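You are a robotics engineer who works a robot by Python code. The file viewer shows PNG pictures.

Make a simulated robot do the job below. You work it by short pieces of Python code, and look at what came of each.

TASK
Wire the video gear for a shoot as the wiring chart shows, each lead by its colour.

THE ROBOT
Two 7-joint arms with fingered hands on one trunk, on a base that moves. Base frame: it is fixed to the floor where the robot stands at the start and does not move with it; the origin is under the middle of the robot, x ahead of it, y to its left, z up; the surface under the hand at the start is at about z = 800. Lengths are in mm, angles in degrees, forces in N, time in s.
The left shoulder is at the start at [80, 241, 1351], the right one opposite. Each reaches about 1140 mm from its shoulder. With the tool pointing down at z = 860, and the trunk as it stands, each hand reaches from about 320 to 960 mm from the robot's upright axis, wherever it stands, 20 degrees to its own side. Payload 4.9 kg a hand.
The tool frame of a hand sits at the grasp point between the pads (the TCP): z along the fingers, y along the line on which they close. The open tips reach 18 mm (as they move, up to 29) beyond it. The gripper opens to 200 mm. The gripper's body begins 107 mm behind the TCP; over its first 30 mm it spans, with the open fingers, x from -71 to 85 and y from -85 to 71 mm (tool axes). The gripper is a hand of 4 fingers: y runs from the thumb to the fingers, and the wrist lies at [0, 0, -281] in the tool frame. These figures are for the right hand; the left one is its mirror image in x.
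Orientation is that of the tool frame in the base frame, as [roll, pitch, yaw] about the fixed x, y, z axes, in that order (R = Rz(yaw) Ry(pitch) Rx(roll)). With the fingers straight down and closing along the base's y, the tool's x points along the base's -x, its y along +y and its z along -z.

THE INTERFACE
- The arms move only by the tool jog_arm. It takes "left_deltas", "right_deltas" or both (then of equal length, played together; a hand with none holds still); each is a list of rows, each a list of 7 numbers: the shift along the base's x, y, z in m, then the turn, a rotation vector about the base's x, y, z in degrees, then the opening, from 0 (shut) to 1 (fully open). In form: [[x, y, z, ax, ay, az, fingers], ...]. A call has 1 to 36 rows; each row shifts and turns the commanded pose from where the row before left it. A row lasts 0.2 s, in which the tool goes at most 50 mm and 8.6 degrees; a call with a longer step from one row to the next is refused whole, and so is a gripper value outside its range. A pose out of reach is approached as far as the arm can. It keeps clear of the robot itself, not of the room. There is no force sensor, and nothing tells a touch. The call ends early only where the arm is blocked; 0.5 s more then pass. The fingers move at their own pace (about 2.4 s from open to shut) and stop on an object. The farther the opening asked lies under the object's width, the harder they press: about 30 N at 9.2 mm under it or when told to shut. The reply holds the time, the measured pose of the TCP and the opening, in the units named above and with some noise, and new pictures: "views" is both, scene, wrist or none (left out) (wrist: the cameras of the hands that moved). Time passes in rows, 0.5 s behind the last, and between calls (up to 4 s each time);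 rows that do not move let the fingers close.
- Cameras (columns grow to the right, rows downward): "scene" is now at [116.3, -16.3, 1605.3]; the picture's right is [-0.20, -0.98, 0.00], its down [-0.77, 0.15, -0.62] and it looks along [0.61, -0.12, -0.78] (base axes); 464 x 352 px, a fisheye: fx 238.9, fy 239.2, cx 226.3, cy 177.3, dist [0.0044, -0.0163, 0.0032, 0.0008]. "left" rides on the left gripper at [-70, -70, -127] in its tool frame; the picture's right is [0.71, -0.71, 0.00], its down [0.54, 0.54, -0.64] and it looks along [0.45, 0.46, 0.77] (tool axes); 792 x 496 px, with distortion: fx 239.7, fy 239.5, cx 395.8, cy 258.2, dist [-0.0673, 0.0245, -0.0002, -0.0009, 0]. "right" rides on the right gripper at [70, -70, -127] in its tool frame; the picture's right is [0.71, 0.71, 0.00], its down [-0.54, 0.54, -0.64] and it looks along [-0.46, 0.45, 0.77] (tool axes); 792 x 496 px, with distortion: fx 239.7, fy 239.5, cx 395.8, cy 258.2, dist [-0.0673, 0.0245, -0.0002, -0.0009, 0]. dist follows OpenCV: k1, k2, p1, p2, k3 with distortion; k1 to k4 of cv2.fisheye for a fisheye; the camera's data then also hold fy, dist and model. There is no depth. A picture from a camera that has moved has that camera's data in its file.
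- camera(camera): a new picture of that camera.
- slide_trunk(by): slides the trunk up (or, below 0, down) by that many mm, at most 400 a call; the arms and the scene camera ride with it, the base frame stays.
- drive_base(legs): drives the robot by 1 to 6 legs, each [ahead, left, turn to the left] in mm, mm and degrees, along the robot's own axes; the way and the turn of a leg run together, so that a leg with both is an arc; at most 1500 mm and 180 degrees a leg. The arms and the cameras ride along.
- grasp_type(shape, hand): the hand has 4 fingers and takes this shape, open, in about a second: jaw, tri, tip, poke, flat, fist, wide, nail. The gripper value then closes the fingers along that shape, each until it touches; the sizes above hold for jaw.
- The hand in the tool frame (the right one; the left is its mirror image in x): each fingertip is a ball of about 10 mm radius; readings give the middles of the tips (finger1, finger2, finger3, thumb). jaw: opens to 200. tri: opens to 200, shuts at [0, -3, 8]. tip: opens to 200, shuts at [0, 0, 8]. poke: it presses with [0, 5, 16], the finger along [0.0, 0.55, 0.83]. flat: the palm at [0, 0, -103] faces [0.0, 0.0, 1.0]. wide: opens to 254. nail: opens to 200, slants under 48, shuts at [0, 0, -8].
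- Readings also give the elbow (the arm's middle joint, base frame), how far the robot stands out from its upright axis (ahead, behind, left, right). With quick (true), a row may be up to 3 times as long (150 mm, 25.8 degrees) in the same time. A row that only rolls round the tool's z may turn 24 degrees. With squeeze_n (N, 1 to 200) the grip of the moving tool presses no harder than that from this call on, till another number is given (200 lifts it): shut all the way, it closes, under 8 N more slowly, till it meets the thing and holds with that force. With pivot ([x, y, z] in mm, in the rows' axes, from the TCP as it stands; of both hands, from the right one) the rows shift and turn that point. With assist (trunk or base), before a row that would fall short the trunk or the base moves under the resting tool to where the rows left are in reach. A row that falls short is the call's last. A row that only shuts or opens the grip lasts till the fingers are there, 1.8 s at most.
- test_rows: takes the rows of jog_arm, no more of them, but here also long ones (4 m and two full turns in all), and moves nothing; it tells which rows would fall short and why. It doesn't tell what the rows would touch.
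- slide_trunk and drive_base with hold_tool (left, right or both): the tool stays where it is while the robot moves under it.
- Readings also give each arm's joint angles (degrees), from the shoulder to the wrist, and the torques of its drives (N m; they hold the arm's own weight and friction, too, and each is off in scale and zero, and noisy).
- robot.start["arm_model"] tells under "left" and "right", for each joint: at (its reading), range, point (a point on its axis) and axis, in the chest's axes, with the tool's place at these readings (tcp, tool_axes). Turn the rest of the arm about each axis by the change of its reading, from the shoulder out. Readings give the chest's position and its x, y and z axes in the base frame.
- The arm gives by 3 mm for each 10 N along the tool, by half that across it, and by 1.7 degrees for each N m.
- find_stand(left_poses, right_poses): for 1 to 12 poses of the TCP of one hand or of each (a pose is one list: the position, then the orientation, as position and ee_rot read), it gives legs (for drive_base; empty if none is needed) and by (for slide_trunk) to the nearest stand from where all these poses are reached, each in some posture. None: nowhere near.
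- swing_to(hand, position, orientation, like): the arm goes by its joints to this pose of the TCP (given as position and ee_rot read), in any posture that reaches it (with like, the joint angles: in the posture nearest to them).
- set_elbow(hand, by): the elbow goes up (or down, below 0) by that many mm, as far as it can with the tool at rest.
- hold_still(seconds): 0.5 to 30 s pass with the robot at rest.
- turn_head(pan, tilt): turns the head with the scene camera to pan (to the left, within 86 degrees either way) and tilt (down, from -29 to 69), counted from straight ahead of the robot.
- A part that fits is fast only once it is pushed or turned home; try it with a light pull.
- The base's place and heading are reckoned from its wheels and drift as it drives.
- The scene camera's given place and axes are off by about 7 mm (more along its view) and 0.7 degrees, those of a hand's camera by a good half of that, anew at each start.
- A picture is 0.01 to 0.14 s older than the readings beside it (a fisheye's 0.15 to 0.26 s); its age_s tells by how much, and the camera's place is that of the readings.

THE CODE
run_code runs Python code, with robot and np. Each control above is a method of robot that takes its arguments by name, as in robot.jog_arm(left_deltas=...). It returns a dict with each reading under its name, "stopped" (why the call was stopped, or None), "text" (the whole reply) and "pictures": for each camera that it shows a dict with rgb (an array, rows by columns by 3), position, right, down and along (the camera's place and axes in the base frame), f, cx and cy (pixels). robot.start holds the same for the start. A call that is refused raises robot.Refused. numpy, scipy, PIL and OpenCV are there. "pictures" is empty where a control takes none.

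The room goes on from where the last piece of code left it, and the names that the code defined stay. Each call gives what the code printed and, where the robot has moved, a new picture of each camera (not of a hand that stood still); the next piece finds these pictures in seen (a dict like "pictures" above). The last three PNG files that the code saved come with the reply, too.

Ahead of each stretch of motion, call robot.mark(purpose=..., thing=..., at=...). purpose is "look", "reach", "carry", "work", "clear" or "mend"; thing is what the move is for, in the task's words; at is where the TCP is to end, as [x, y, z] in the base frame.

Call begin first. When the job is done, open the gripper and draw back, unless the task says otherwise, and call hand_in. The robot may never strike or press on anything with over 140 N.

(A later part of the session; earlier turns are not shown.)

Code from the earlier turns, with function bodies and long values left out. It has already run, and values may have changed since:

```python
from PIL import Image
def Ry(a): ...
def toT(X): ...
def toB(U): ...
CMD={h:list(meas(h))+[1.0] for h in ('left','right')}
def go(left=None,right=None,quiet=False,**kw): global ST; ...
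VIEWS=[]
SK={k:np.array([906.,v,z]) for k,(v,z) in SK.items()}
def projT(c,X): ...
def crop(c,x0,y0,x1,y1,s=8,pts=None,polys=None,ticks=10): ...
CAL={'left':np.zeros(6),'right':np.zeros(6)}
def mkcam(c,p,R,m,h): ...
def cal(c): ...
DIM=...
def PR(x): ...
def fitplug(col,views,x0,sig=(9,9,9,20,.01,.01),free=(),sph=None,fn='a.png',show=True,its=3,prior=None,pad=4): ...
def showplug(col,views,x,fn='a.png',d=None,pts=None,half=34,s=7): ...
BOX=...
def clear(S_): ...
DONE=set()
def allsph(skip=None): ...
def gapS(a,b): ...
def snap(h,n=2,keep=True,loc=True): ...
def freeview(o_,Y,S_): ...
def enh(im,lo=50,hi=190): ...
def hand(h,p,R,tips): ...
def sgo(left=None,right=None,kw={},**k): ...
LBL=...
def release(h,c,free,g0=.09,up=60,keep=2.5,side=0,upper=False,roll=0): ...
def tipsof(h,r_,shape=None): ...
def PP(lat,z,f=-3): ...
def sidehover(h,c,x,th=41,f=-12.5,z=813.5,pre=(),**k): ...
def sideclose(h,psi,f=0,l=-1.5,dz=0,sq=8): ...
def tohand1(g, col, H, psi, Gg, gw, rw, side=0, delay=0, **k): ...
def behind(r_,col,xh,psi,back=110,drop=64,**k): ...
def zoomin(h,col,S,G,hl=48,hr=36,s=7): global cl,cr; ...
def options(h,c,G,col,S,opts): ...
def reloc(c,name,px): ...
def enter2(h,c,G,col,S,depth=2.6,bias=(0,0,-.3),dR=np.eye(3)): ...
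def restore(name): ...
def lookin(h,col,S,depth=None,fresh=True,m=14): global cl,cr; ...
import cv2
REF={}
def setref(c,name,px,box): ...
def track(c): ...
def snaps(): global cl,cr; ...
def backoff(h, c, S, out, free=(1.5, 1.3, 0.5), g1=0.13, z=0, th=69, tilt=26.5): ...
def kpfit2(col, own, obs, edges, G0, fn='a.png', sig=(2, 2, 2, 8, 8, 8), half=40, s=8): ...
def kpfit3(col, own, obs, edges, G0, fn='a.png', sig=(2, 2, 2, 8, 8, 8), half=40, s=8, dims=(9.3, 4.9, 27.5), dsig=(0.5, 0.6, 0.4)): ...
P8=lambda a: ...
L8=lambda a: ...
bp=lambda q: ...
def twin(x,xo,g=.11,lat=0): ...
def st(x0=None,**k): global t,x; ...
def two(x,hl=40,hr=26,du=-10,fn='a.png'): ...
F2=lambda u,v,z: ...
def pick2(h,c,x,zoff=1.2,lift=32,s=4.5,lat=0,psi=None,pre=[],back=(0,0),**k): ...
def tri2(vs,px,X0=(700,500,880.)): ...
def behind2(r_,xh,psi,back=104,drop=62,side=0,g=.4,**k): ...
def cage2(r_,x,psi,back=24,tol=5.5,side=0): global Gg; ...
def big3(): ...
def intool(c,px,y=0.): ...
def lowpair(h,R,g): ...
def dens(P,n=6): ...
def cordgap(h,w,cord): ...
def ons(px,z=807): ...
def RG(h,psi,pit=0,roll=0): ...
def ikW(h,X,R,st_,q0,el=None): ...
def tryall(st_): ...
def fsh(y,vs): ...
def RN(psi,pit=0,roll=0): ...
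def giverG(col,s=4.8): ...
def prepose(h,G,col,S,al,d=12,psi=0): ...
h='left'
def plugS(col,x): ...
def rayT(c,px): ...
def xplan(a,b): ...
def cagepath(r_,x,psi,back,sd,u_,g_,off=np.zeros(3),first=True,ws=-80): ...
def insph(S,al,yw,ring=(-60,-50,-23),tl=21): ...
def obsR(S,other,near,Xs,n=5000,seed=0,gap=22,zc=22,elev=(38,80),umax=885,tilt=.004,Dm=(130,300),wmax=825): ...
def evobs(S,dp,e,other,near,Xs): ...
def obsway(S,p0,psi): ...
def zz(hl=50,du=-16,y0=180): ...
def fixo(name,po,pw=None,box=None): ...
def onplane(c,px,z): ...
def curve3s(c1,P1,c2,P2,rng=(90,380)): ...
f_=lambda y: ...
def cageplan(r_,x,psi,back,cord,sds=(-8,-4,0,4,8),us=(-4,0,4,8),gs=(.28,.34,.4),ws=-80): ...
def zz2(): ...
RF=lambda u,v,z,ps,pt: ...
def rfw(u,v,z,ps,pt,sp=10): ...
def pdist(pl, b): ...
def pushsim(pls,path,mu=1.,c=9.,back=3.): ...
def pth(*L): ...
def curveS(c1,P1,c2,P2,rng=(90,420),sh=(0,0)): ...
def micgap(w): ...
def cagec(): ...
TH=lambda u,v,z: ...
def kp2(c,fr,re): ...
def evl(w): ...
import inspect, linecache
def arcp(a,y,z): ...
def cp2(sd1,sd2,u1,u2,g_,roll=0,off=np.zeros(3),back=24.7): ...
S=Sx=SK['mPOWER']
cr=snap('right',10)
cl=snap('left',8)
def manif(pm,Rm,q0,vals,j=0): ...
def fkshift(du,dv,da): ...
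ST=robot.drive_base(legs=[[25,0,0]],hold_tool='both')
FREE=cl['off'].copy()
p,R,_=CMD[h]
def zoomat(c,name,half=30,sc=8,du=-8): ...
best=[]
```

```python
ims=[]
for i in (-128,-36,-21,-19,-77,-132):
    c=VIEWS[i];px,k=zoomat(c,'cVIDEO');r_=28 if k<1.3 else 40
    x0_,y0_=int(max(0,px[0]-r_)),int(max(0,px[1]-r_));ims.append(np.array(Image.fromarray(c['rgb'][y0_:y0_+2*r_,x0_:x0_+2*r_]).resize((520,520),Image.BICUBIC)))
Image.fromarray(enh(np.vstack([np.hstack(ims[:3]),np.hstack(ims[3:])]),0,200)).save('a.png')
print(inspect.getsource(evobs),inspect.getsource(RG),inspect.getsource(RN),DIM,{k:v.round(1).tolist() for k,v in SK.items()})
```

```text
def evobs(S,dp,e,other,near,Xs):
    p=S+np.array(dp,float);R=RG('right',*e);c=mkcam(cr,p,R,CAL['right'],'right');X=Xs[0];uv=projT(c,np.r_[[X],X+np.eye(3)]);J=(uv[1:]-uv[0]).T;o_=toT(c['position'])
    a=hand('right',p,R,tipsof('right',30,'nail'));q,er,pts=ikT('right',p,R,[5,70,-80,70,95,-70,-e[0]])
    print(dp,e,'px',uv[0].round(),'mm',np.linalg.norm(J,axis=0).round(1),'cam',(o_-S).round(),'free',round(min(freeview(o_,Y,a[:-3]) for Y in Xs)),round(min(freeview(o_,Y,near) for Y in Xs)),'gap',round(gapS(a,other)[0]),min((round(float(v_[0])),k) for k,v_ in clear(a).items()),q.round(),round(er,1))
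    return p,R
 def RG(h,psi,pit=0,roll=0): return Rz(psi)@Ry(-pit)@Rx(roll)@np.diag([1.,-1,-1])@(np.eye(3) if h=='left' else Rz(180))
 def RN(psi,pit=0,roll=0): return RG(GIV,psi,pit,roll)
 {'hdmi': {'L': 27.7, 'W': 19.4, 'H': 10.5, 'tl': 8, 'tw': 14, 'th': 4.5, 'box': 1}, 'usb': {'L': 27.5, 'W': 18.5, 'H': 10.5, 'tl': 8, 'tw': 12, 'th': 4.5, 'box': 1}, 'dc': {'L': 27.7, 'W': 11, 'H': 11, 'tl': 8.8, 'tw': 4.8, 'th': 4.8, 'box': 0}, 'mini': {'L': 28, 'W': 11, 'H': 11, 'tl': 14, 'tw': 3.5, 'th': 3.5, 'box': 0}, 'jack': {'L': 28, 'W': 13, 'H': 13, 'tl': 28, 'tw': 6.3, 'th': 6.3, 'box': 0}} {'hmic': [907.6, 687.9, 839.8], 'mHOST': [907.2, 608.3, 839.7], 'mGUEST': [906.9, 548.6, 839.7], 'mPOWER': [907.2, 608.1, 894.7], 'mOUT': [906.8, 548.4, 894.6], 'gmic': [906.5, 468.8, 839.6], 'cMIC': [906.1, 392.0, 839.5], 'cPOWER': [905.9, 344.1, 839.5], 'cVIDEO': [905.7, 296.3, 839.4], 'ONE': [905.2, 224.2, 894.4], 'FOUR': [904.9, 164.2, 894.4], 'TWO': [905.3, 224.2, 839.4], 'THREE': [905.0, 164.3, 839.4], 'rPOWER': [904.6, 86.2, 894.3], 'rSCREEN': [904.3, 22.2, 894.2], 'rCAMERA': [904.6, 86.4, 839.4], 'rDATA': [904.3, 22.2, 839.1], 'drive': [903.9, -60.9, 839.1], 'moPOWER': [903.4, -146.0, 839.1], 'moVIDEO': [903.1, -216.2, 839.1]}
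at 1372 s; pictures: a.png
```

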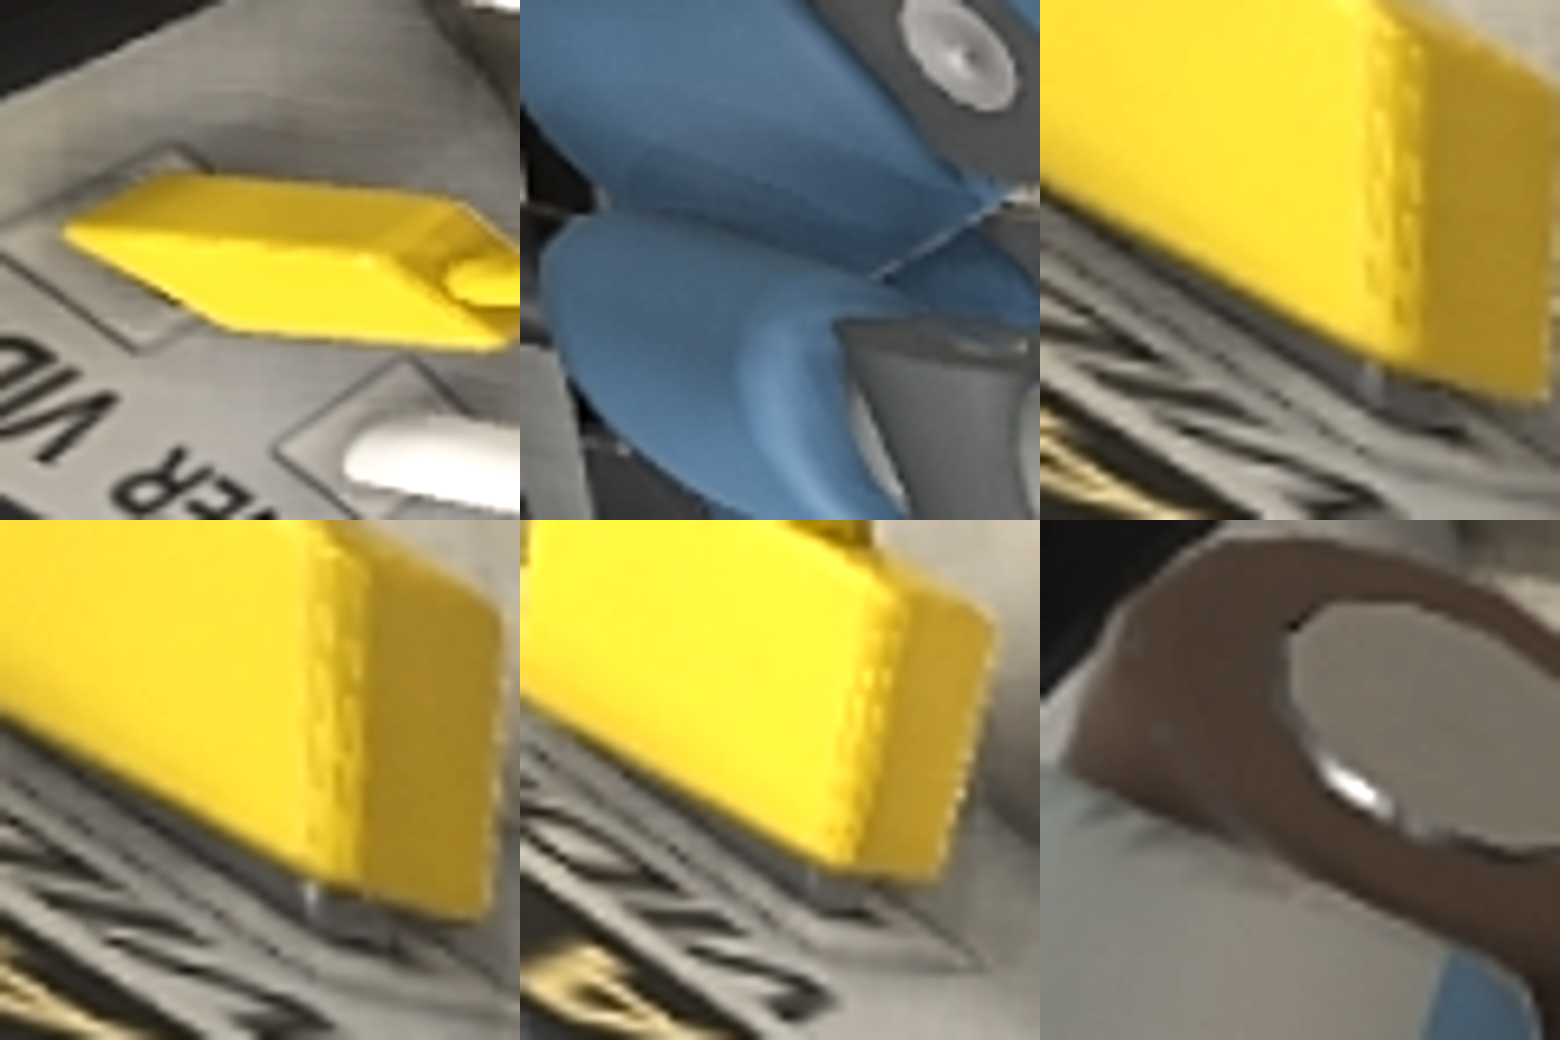

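```python
def viewq(c,name):
    cc=cal(c);X=SK[name];o_=toT(cc['position']);a_=toT(cc['along']);d_=X-o_
    if d_@a_/np.linalg.norm(d_)<.33: return None
    px=projT(cc,np.array([X+[-2,0,0],X+[-3,0,0]]));k=np.linalg.norm(px[1]-px[0]);px=px[0]
    if not(14<px[0]<778 and 14<px[1]<480): return None
    fv=min(freeview(o_,X+e_,c['sph']) for e_ in ([-2,0,5],[-14,0,5]))
    return px,k,fv,np.degrees(np.arcsin(abs(d_[0])/np.linalg.norm(d_))),np.linalg.norm(d_)
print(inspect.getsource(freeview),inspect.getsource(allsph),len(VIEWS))
L=[]
for i in range(max(0,len(VIEWS)-900),len(VIEWS)):
    c=VIEWS[i]
    if c['h']=='scene' or 'sph' not in c: continue
    q_=viewq(c,'cVIDEO')
    if q_ and q_[2]>2 and q_[3]<42 and q_[4]<420: L.append((i,c['h'][0],round(q_[1],1),int(q_[3])))
print(L)
```

```text
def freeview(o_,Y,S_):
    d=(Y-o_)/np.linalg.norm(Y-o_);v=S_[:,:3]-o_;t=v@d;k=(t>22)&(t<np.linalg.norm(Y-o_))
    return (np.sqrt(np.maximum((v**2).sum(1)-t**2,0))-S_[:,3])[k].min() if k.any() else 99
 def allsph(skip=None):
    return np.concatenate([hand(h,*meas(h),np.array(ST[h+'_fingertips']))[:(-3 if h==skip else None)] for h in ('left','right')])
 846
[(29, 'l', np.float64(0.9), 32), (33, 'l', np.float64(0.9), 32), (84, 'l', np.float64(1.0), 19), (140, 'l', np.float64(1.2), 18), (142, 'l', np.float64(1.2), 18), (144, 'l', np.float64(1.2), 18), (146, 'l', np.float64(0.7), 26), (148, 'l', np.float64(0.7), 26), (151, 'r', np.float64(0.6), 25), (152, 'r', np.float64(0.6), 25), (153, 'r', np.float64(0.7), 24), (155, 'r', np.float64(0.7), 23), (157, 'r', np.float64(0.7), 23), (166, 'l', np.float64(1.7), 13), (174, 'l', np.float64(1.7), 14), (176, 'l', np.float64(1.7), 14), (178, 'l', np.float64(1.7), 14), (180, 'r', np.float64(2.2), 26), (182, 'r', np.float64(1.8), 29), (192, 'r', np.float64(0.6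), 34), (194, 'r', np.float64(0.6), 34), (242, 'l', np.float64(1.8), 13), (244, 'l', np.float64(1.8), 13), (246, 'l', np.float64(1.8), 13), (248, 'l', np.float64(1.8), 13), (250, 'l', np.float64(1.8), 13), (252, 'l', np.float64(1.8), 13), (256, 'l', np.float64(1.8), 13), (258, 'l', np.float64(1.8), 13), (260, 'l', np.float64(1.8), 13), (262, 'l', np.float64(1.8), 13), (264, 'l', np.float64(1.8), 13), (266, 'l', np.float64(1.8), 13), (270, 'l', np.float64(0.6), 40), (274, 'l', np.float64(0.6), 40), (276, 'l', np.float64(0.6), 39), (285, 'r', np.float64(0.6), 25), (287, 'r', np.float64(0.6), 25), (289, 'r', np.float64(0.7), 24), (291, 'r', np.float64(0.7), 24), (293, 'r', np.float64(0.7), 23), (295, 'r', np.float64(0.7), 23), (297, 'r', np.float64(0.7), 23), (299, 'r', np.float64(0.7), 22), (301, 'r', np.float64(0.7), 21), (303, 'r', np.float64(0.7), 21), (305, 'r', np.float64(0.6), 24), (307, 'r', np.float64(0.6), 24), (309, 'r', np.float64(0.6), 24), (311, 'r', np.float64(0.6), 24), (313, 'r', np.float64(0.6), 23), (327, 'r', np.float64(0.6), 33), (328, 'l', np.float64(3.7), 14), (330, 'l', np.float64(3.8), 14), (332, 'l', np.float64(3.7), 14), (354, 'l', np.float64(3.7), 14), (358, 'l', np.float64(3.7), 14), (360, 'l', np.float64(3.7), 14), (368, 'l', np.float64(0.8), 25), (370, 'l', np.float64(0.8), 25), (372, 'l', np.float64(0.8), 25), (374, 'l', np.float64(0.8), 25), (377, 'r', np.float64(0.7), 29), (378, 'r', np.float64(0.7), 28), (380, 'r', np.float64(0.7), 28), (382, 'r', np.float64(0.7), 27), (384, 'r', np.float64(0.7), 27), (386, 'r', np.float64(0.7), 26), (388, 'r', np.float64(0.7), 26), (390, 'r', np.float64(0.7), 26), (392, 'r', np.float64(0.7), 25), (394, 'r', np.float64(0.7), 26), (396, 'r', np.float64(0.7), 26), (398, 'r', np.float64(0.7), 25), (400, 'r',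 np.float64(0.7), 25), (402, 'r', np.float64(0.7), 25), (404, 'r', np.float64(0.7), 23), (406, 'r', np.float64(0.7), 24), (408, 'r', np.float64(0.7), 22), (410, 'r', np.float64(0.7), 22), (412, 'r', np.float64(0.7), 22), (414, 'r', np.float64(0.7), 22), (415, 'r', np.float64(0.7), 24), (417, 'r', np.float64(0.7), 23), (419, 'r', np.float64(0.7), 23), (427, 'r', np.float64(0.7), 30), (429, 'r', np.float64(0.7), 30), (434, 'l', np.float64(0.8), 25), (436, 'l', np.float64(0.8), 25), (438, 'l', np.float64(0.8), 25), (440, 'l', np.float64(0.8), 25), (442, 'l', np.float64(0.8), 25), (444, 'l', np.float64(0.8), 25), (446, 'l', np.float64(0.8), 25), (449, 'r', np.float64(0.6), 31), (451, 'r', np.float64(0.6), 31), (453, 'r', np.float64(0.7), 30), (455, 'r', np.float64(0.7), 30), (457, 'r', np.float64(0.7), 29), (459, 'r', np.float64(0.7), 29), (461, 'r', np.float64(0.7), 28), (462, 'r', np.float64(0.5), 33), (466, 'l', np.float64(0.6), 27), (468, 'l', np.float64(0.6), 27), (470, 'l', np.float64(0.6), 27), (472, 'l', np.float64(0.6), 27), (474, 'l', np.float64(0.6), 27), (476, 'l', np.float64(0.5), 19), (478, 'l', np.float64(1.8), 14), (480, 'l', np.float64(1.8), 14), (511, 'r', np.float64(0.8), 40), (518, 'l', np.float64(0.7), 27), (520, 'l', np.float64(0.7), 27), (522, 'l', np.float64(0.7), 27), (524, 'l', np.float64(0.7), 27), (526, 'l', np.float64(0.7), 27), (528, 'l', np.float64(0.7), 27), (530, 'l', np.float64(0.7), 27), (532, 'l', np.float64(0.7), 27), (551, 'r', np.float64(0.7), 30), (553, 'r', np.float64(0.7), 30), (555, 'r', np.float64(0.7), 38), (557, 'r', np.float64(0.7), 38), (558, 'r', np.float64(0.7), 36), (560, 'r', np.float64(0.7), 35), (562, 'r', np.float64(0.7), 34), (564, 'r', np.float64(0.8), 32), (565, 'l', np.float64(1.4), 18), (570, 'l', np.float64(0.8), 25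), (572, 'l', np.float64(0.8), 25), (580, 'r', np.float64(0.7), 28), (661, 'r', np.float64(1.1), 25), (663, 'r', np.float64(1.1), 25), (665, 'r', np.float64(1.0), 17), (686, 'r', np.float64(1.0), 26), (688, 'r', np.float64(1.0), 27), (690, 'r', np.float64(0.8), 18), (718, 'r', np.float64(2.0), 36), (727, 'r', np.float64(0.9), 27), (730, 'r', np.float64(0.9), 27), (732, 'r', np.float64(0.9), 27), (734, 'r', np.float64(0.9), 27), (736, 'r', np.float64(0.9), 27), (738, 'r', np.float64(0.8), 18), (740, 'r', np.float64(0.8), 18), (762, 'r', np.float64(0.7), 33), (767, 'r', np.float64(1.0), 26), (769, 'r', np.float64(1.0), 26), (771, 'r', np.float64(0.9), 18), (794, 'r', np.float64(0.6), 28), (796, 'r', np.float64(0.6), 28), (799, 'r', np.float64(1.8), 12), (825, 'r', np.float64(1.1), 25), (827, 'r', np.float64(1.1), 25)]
at 1372 s; pictures: none, as the robot has not moved
```

```python
def seatview(c,name,sz=260,ext=26):
    # a picture of the seat, turned so that the plug's axis points right, seen along the line of sight
    cc=cal(c);X=SK[name];o_=toT(cc['position']);d_=(X-o_)/np.linalg.norm(X-o_);e1=np.array([-1.,0,0]);e1=e1-d_*(e1@d_);e1/=np.linalg.norm(e1);e2=np.cross(d_,e1)
    a,b=np.meshgrid(np.linspace(-ext*.65,ext*1.35,sz),np.linspace(-ext,ext,sz));P=X+a.reshape(-1,1)*e1+b.reshape(-1,1)*e2;U=projT(cc,P).astype(np.float32).reshape(sz,sz,2)
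    return cv2.remap(c['rgb'],U[...,0],U[...,1],cv2.INTER_CUBIC)
def sheet(items,cols=6,sz=260,fn='a.png',ext=26):
    ims=[]
    for i,name in items:
        im=np.ascontiguousarray(enh(seatview(VIEWS[i],name,sz,ext),0,215));cv2.putText(im,'%s %d'%(name,i),(3,14),0,.5,(255,0,0),1);ims.append(im)
    while len(ims)%cols: ims.append(ims[0]*0)
    Image.fromarray(np.vstack([np.hstack(ims[a:a+cols]) for a in range(0,len(ims),cols)])).save(fn)
sheet([(i,'cVIDEO') for i in (242,266,276,313,328,360,374,414,446,478,480,511,532,564,565,572,661,665,688,718,738,767,799,827)])
```

```text
at 1372 s; pictures: a.png
```

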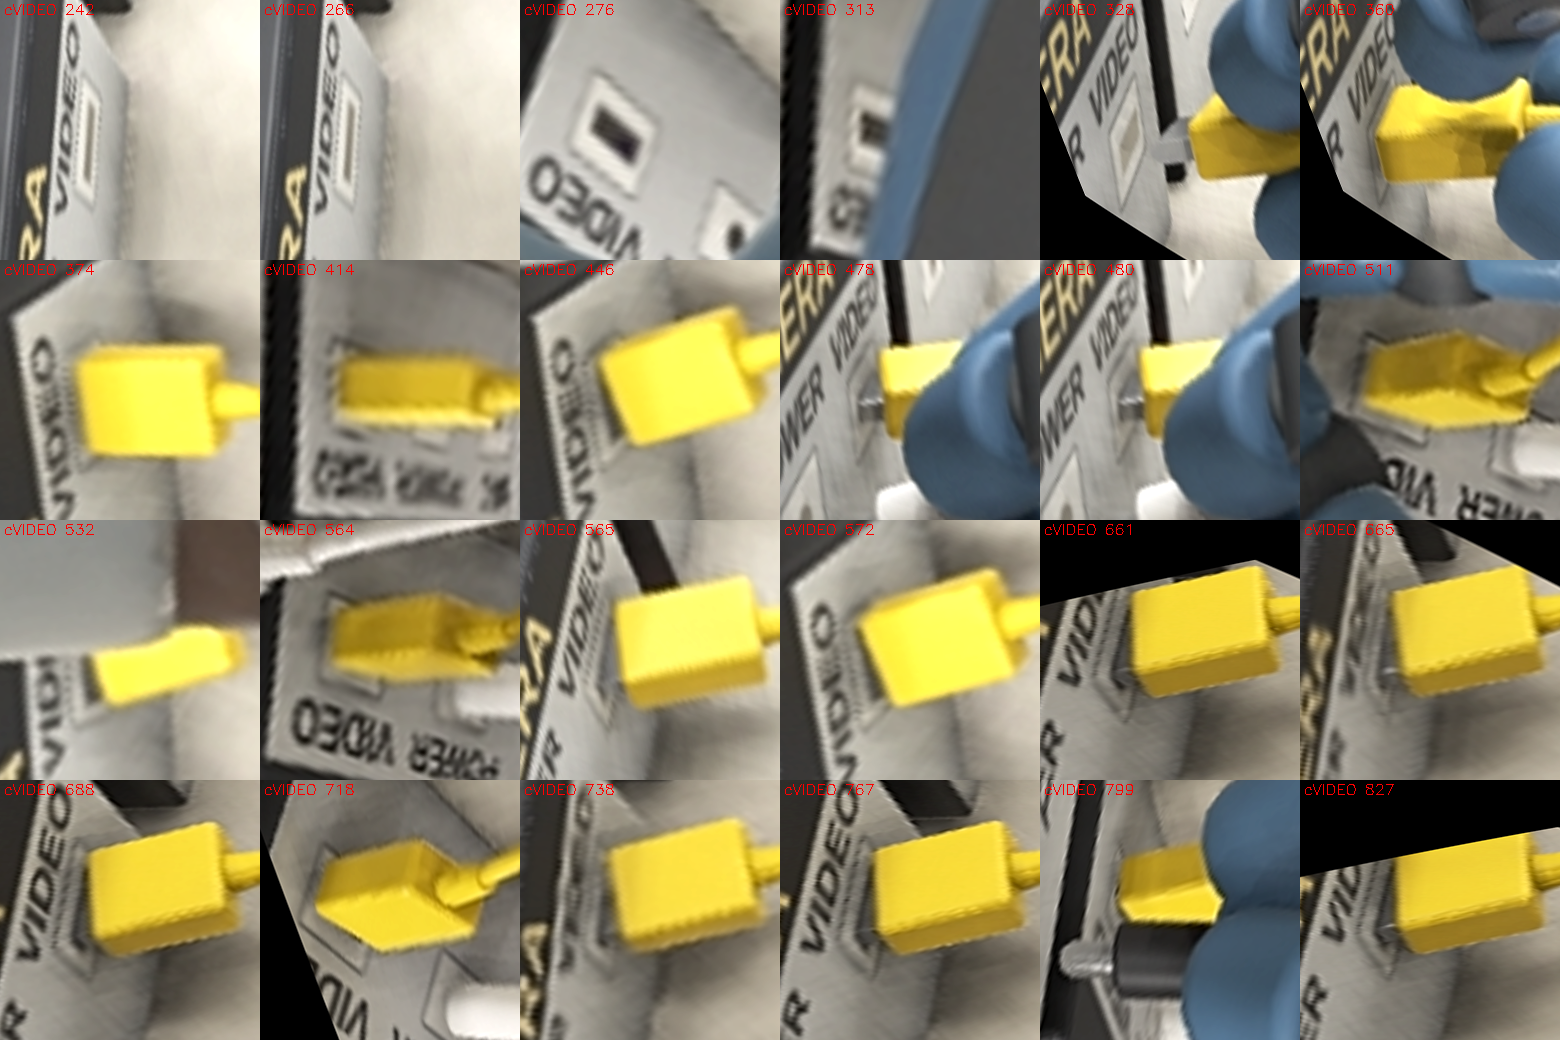

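```python
def goodviews(name,lo=0,kmin=.75,n=2,amax=36):
    o=[]
    for i in range(len(VIEWS)-1,lo,-1):
        c=VIEWS[i]
        if c['h']=='scene' or 'sph' not in c: continue
        q_=viewq(c,name)
        if q_ and q_[2]>3 and q_[3]<amax and q_[1]>kmin and all(np.linalg.norm(toT(c['position'])-toT(VIEWS[j]['position']))>25 for j in o):
            o.append(i)
            if len(o)==n: break
    return o
names=list(SK);it=[(i,nm) for nm in names for i in (goodviews(nm)+[0,0])[:2]]
sheet(it[:24],fn='a.png');sheet(it[24:],fn='b.png')
```

```text
at 1372 s; pictures: a.png, b.png
```

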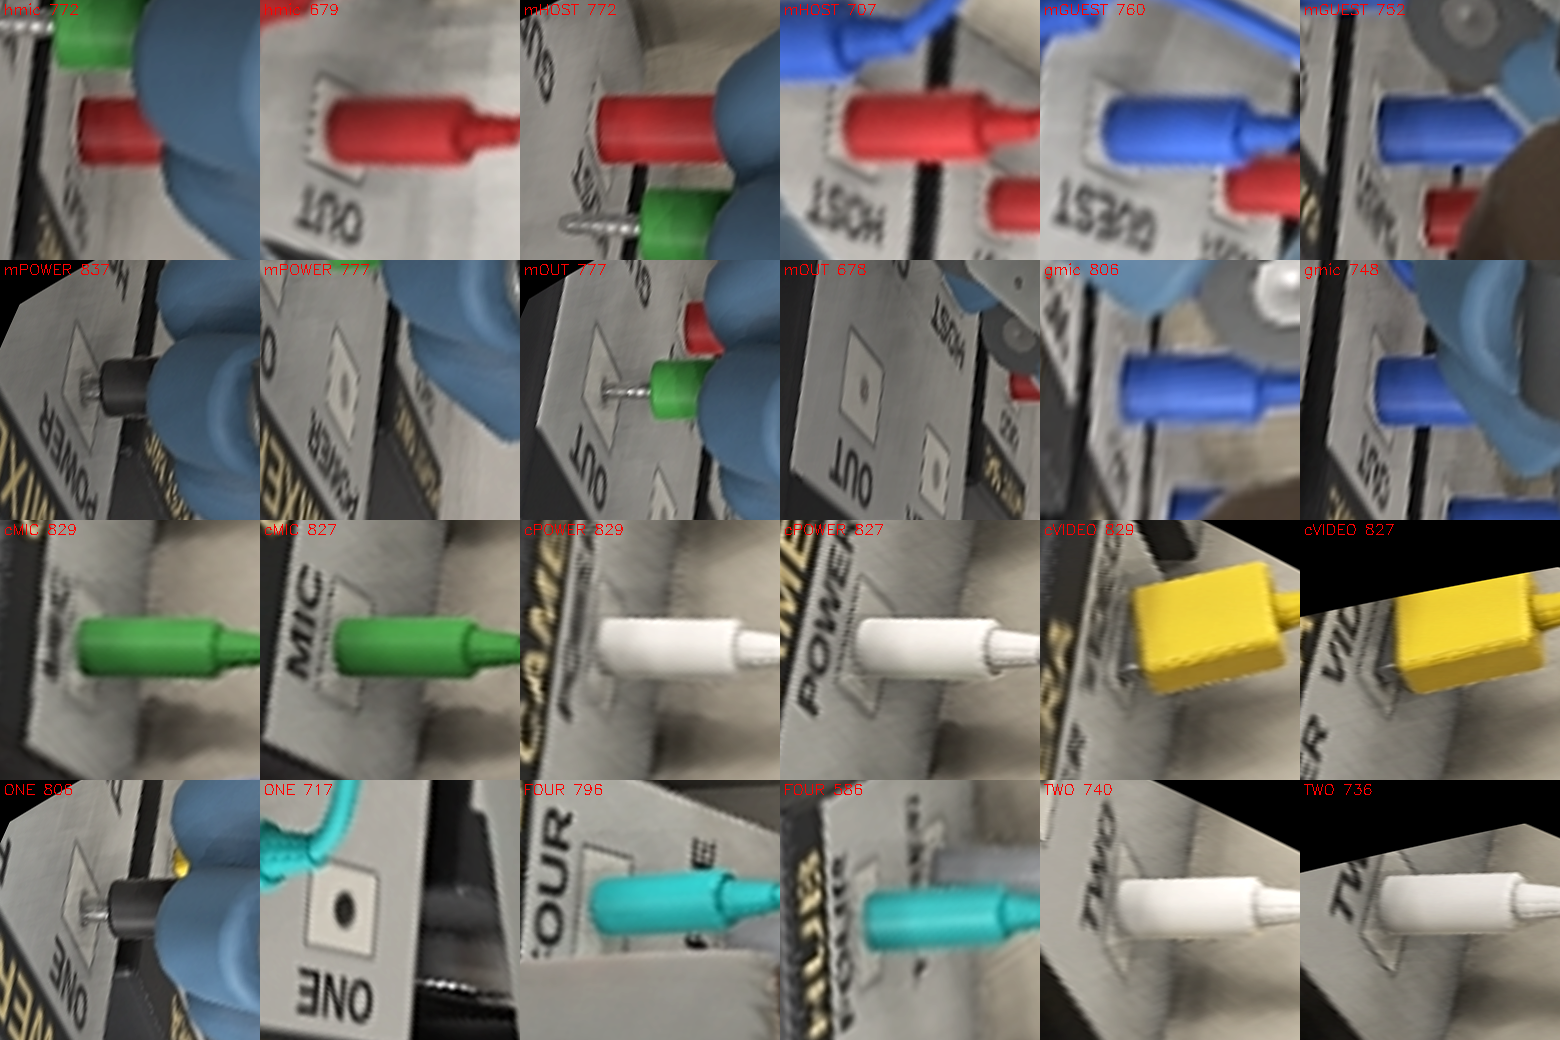

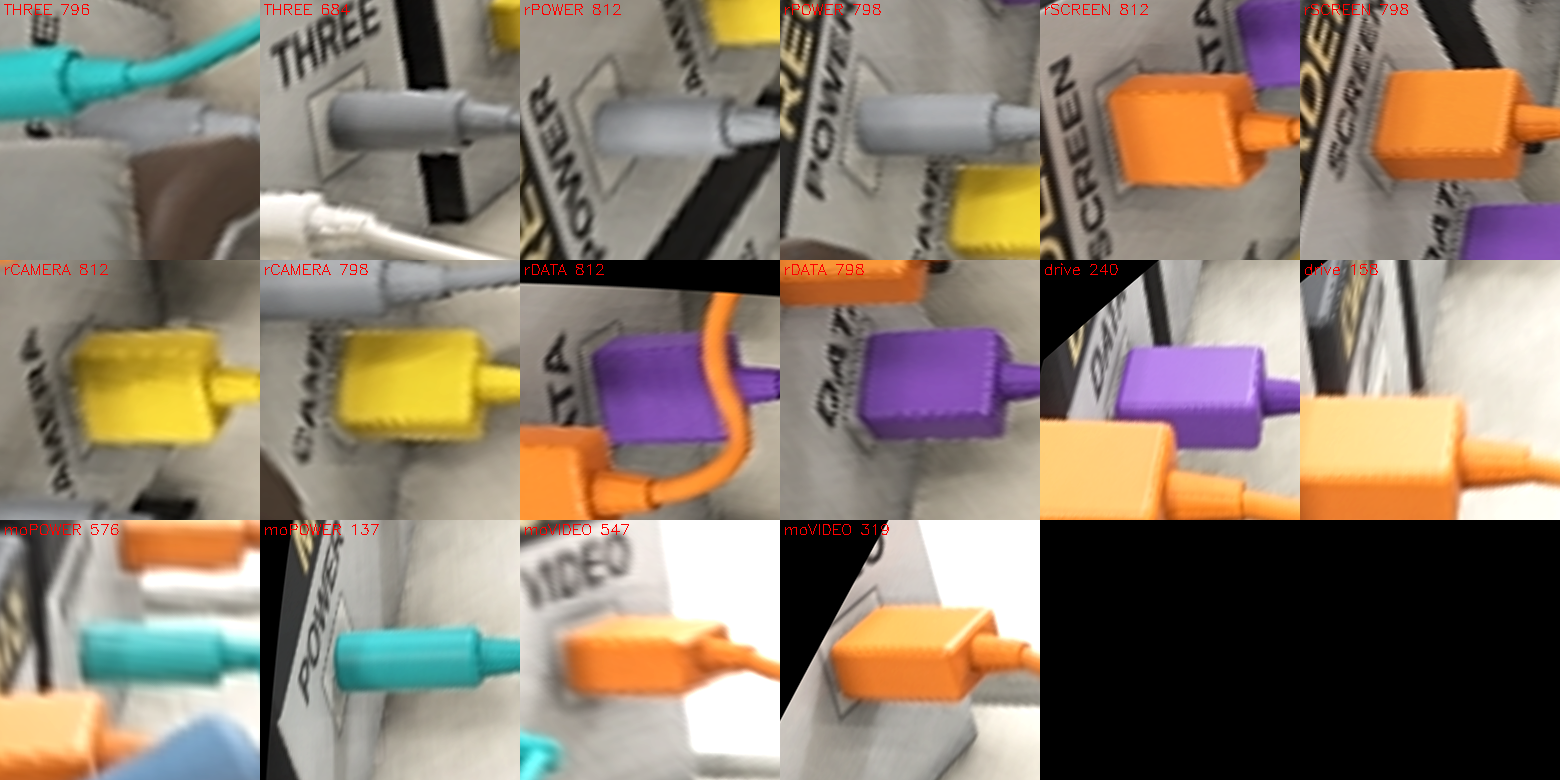

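```python
print(BOX['cam'],BOX['lens'],BOX['cambody'],BOX['hub'])
xy0=np.r_[SK['cVIDEO']+[-17,-3,0],14,0,0]
xy=fitplug('yellow',[VIEWS[i] for i in (718,767,827,829,572)],xy0,show=False);print(xy,xy[:3]+13.85*PR(xy)[:,0]-SK['cVIDEO'])
showplug('yellow',[VIEWS[i] for i in (718,767,572)],xy,'a.png',half=35,s=7);
```

```text
(905.1, 1001.5, 270.3, 417.3, 800, 886) (904.5, 946.5, 318.3, 370.3, 910, 965) (941.5, 1001.5, 285.3, 403.3, 886, 990) (905.1, 1001.5, 132.3, 256.3, 800, 941)
[888.46 291.49 839.66  13.78   0.    -0.  ] [-3.78 -1.49  0.21]
at 1372 s; pictures: a.png
```

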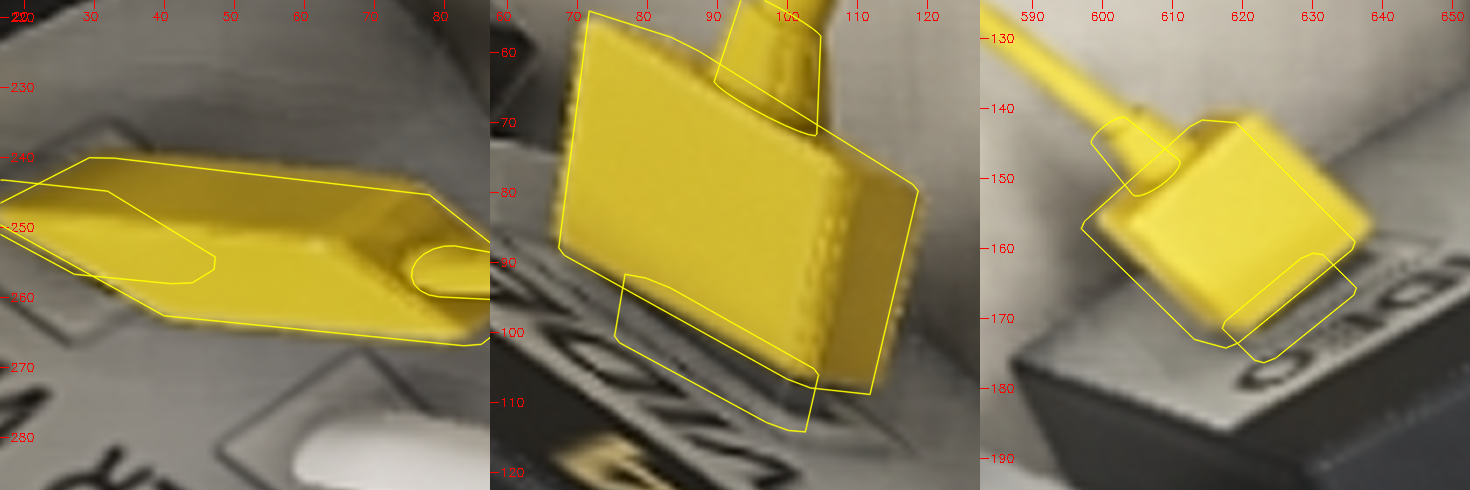

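```python
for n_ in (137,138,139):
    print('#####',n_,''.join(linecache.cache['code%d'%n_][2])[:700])
DONE.add('mPOWER');PS={k:np.array([[*(SK[k]-[d_,0,0]),9.5 if k in('moVIDEO','cVIDEO','rCAMERA','rSCREEN','rDATA','drive') else 6.5] for d_ in (3,12,22,32)]) for k in SK}
LENS=np.array([[u_,344.3,937,27] for u_ in (915,930)]+[[946,469,z_,22] for z_ in (980,1020,1055)]+[[946,688,z_,22] for z_ in (980,1020,1055)],float)
def seats(p,R,names,g=.2,other=None):
    c=mkcam(cr,p,R,CAL['right'],'right');o_=toT(c['position']);a_=toT(c['along']);A_=hand('right',p,R,tipsof('right',10+100*g,'nail'));out={}
    for nm in names:
        X=SK[nm];d_=X-o_;D_=np.linalg.norm(d_)
        if d_@a_/D_<.4: continue
        px=projT(c,np.array([X+[-2,0,0],X+[-3,0,0]]));k=np.linalg.norm(px[1]-px[0]);px=px[0]
        if not(25<px[0]<767 and 25<px[1]<370): continue
        ob=np.concatenate([A_[:-3],LENS]+[PS[j] for j in SK if j!=nm]+([] if other is None else [other]))
        fv=min(freeview(o_,X+e_,ob) for e_ in ([-2,0,3],[-16,0,3]));an=np.degrees(np.arcsin(d_[0]/D_))
        if fv>5 and 6<an<27: out[nm]=(round(float(k),1),int(an))
    return out,A_
def search(names,c0,rng,n=2500,seed=0,other=None):
    rs=np.random.default_rng(seed);best=[];c0=np.array(c0,float);rng=np.array(rng,float)
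    for it in range(n):
        y=c0+rs.uniform(-1,1,6)*rng if (it<n*.6 or not best) else np.clip(best[rs.integers(min(5,len(best)))][1]+rs.normal(0,.1,6)*rng,c0-rng,c0+rng)
        o,A_=seats(y[:3],RG('right',*y[3:]),names,other=other)
        if not o: continue
        cl_=min(v_[0] for v_ in clear(A_).values())
        if cl_<28 or gapS(A_,np.concatenate(list(PS.values())))[0]<35 or (other is not None and gapS(A_,other)[0]<20): continue
        sc=sum(min(v_[0],1.5) for v_ in o.values())-.25*np.linalg.norm((y-c0)/rng);best.append((sc,y,o,cl_));best.sort(key=lambda b:-b[0]);best=best[:20]
    return best[0]
import time;t0_=time.time()
b1=search(['hmic','mHOST','mGUEST','mPOWER','mOUT','gmic'],(760,470,1050,40,15,25),(50,70,50,30,20,25),n=1500);print(b1,time.time()-t0_)
```

```text
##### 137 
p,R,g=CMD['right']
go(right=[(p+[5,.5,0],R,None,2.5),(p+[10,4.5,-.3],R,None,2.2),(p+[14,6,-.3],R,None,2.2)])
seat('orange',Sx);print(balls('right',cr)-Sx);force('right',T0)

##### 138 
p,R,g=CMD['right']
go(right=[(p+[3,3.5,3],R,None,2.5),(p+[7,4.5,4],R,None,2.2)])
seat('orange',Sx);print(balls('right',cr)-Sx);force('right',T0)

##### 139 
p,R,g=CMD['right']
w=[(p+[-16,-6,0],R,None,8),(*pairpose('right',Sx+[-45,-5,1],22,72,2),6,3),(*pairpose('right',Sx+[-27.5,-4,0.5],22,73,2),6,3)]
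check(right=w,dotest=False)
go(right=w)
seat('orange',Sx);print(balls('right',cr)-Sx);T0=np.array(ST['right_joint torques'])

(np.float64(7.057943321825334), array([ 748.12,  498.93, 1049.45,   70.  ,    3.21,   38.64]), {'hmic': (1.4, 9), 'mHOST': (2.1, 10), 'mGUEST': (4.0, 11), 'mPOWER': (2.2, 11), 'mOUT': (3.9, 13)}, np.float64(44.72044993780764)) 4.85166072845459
at 1372 s; pictures: none, as the robot has not moved
```

```python
al=list(SK)
for nms,c0 in ((al[5:13],(770,260,1050,35,0,20)),(al[5:13],(770,420,1030,10,-10,0)),(al[8:17],(770,100,1050,35,0,20)),(al[13:],(770,-100,1020,20,0,10)),(al[9:],(770,20,1050,10,-10,0))):
    b_=search(nms,c0,(50,130,60,35,22,30),n=2500);print(round(b_[0],1),b_[1].round(),round(b_[3]),b_[2])
```

```text
8.0 [ 745.  130. 1091.   70.   -4.   36.] 47 {'cPOWER': (1.1, 8), 'cVIDEO': (1.3, 8), 'ONE': (2.1, 11), 'FOUR': (3.6, 12), 'TWO': (1.9, 9), 'THREE': (3.4, 10)}
6.4 [780. 335. 971.  35. -22. -15.] 33 {'gmic': (0.8, 20), 'cMIC': (0.8, 22), 'cPOWER': (0.8, 23), 'ONE': (1.2, 26), 'FOUR': (1.3, 24), 'TWO': (0.9, 22), 'THREE': (1.0, 21)}
6.2 [ 798.  190. 1002.   70.   10.   17.] 69 {'cVIDEO': (1.0, 7), 'ONE': (1.4, 10), 'FOUR': (2.0, 11), 'TWO': (1.2, 8), 'THREE': (1.7, 9)}
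5.5 [ 790.  -38. 1023.   31.  -22.    8.] 28 {'rPOWER': (0.8, 15), 'rSCREEN': (0.9, 17), 'rCAMERA': (0.7, 13), 'rDATA': (0.8, 14), 'moPOWER': (1.1, 15), 'moVIDEO': (1.5, 15)}
7.3 [ 794.  -36. 1027.   28.  -23.   10.] 30 {'ONE': (0.6, 11), 'FOUR': (0.7, 13), 'THREE': (0.6, 12), 'rPOWER': (0.8, 15), 'rSCREEN': (0.9, 16), 'rCAMERA': (0.7, 13), 'rDATA': (0.7, 14), 'moPOWER': (1.1, 15), 'moVIDEO': (1.5, 15)}
at 1372 s; pictures: none, as the robot has not moved
```

```python
DONE.discard('mPOWER')
pr0=CMD['right'][0];w=release(h,cl,FREE+[0,.8,0],g0=.085,keep=1.,upper=True)[:4];p0,R0=w[2][0],w[2][1]
w=w+[(p0+[-48,0,8],Ry(3)@R0,.33,13,6),(p0+[-95,0,30],Ry(10)@R0,.33,20,6)]
I1=((748,492,1062),RG('right',69,5,39))
print(seats(np.array(I1[0],float),I1[1],al,other=hand('left',w[-1][0],w[-1][1],tipsof('left',43)))[0])
wr=[(None,None,None),(*I1,None,10,4)]
robot.mark(purpose='clear',thing='black plug, seated',at=toB(w[-1][0]).tolist())
sgo(left=w,right=wr,table=-5,room=-2,plugs=-3,hands=6,kw=dict(squeeze_n=200),v=True);DONE.add('mPOWER');EXCL=set();REF.clear();cl=snap('left',4);cr=snap('right',10);n_=len(VIEWS)-1
sheet([(n_,k) for k in al[:6]],cols=3,sz=460,fn='a.png')
Image.fromarray(cl['rgb']).resize((1584,992),Image.BICUBIC).save('b.png');cs=snap('scene',8);Image.fromarray(enh(crop(cs,215,160,355,280,9),40,240)).save('c.png')
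```

```text
{'hmic': (1.3, 9), 'mHOST': (2.0, 10), 'mGUEST': (3.7, 11), 'mPOWER': (2.0, 11), 'mOUT': (3.5, 13)}
{'l:table': (14.1, 4, 75), 'l:mixer': (8.0, 0, 36), 'l:plugs': (13.9, 3, 59)} 11 rows
left [-101.  -25.   62.   87. -103.   12.   89.    0.] [-68. -22.  85. 109. -21.  18. 170.   0.]
right [   7.   56.  -73.   80.   83. -104.  -84.    0.] [ 24.  58. -48.  90.  93. -67. -74.   0.]
left pos [777.49 605.52 922.6 ] err [-1.13 -0.3  -2.29] rot [0.02 0.2  0.56] gap 65.5 q [-81.  -39.5  60.4 109.9 -12.3  -2.6  90.9] el [ 79.55 579.39 993.7 ]
right pos [ 743.21  493.4  1063.1 ] err [-4.79  1.4   1.1 ] rot [0.07 0.19 0.12] gap 39.2 q [ 16.6  70.6 -73.9  81.3 104.  -85.8 -73.6] el [ 820.37    6.17 1212.2 ]
no sockets
left off [-1.72  0.11 -2.55] [0.03 0.19 0.55] 0 sockets
no sockets
right off [-5.23  1.3   0.29] [0.02 0.17 0.11] 0 sockets
at 1375 s; pictures: scene, right, left, a.png, b.png, c.png
```

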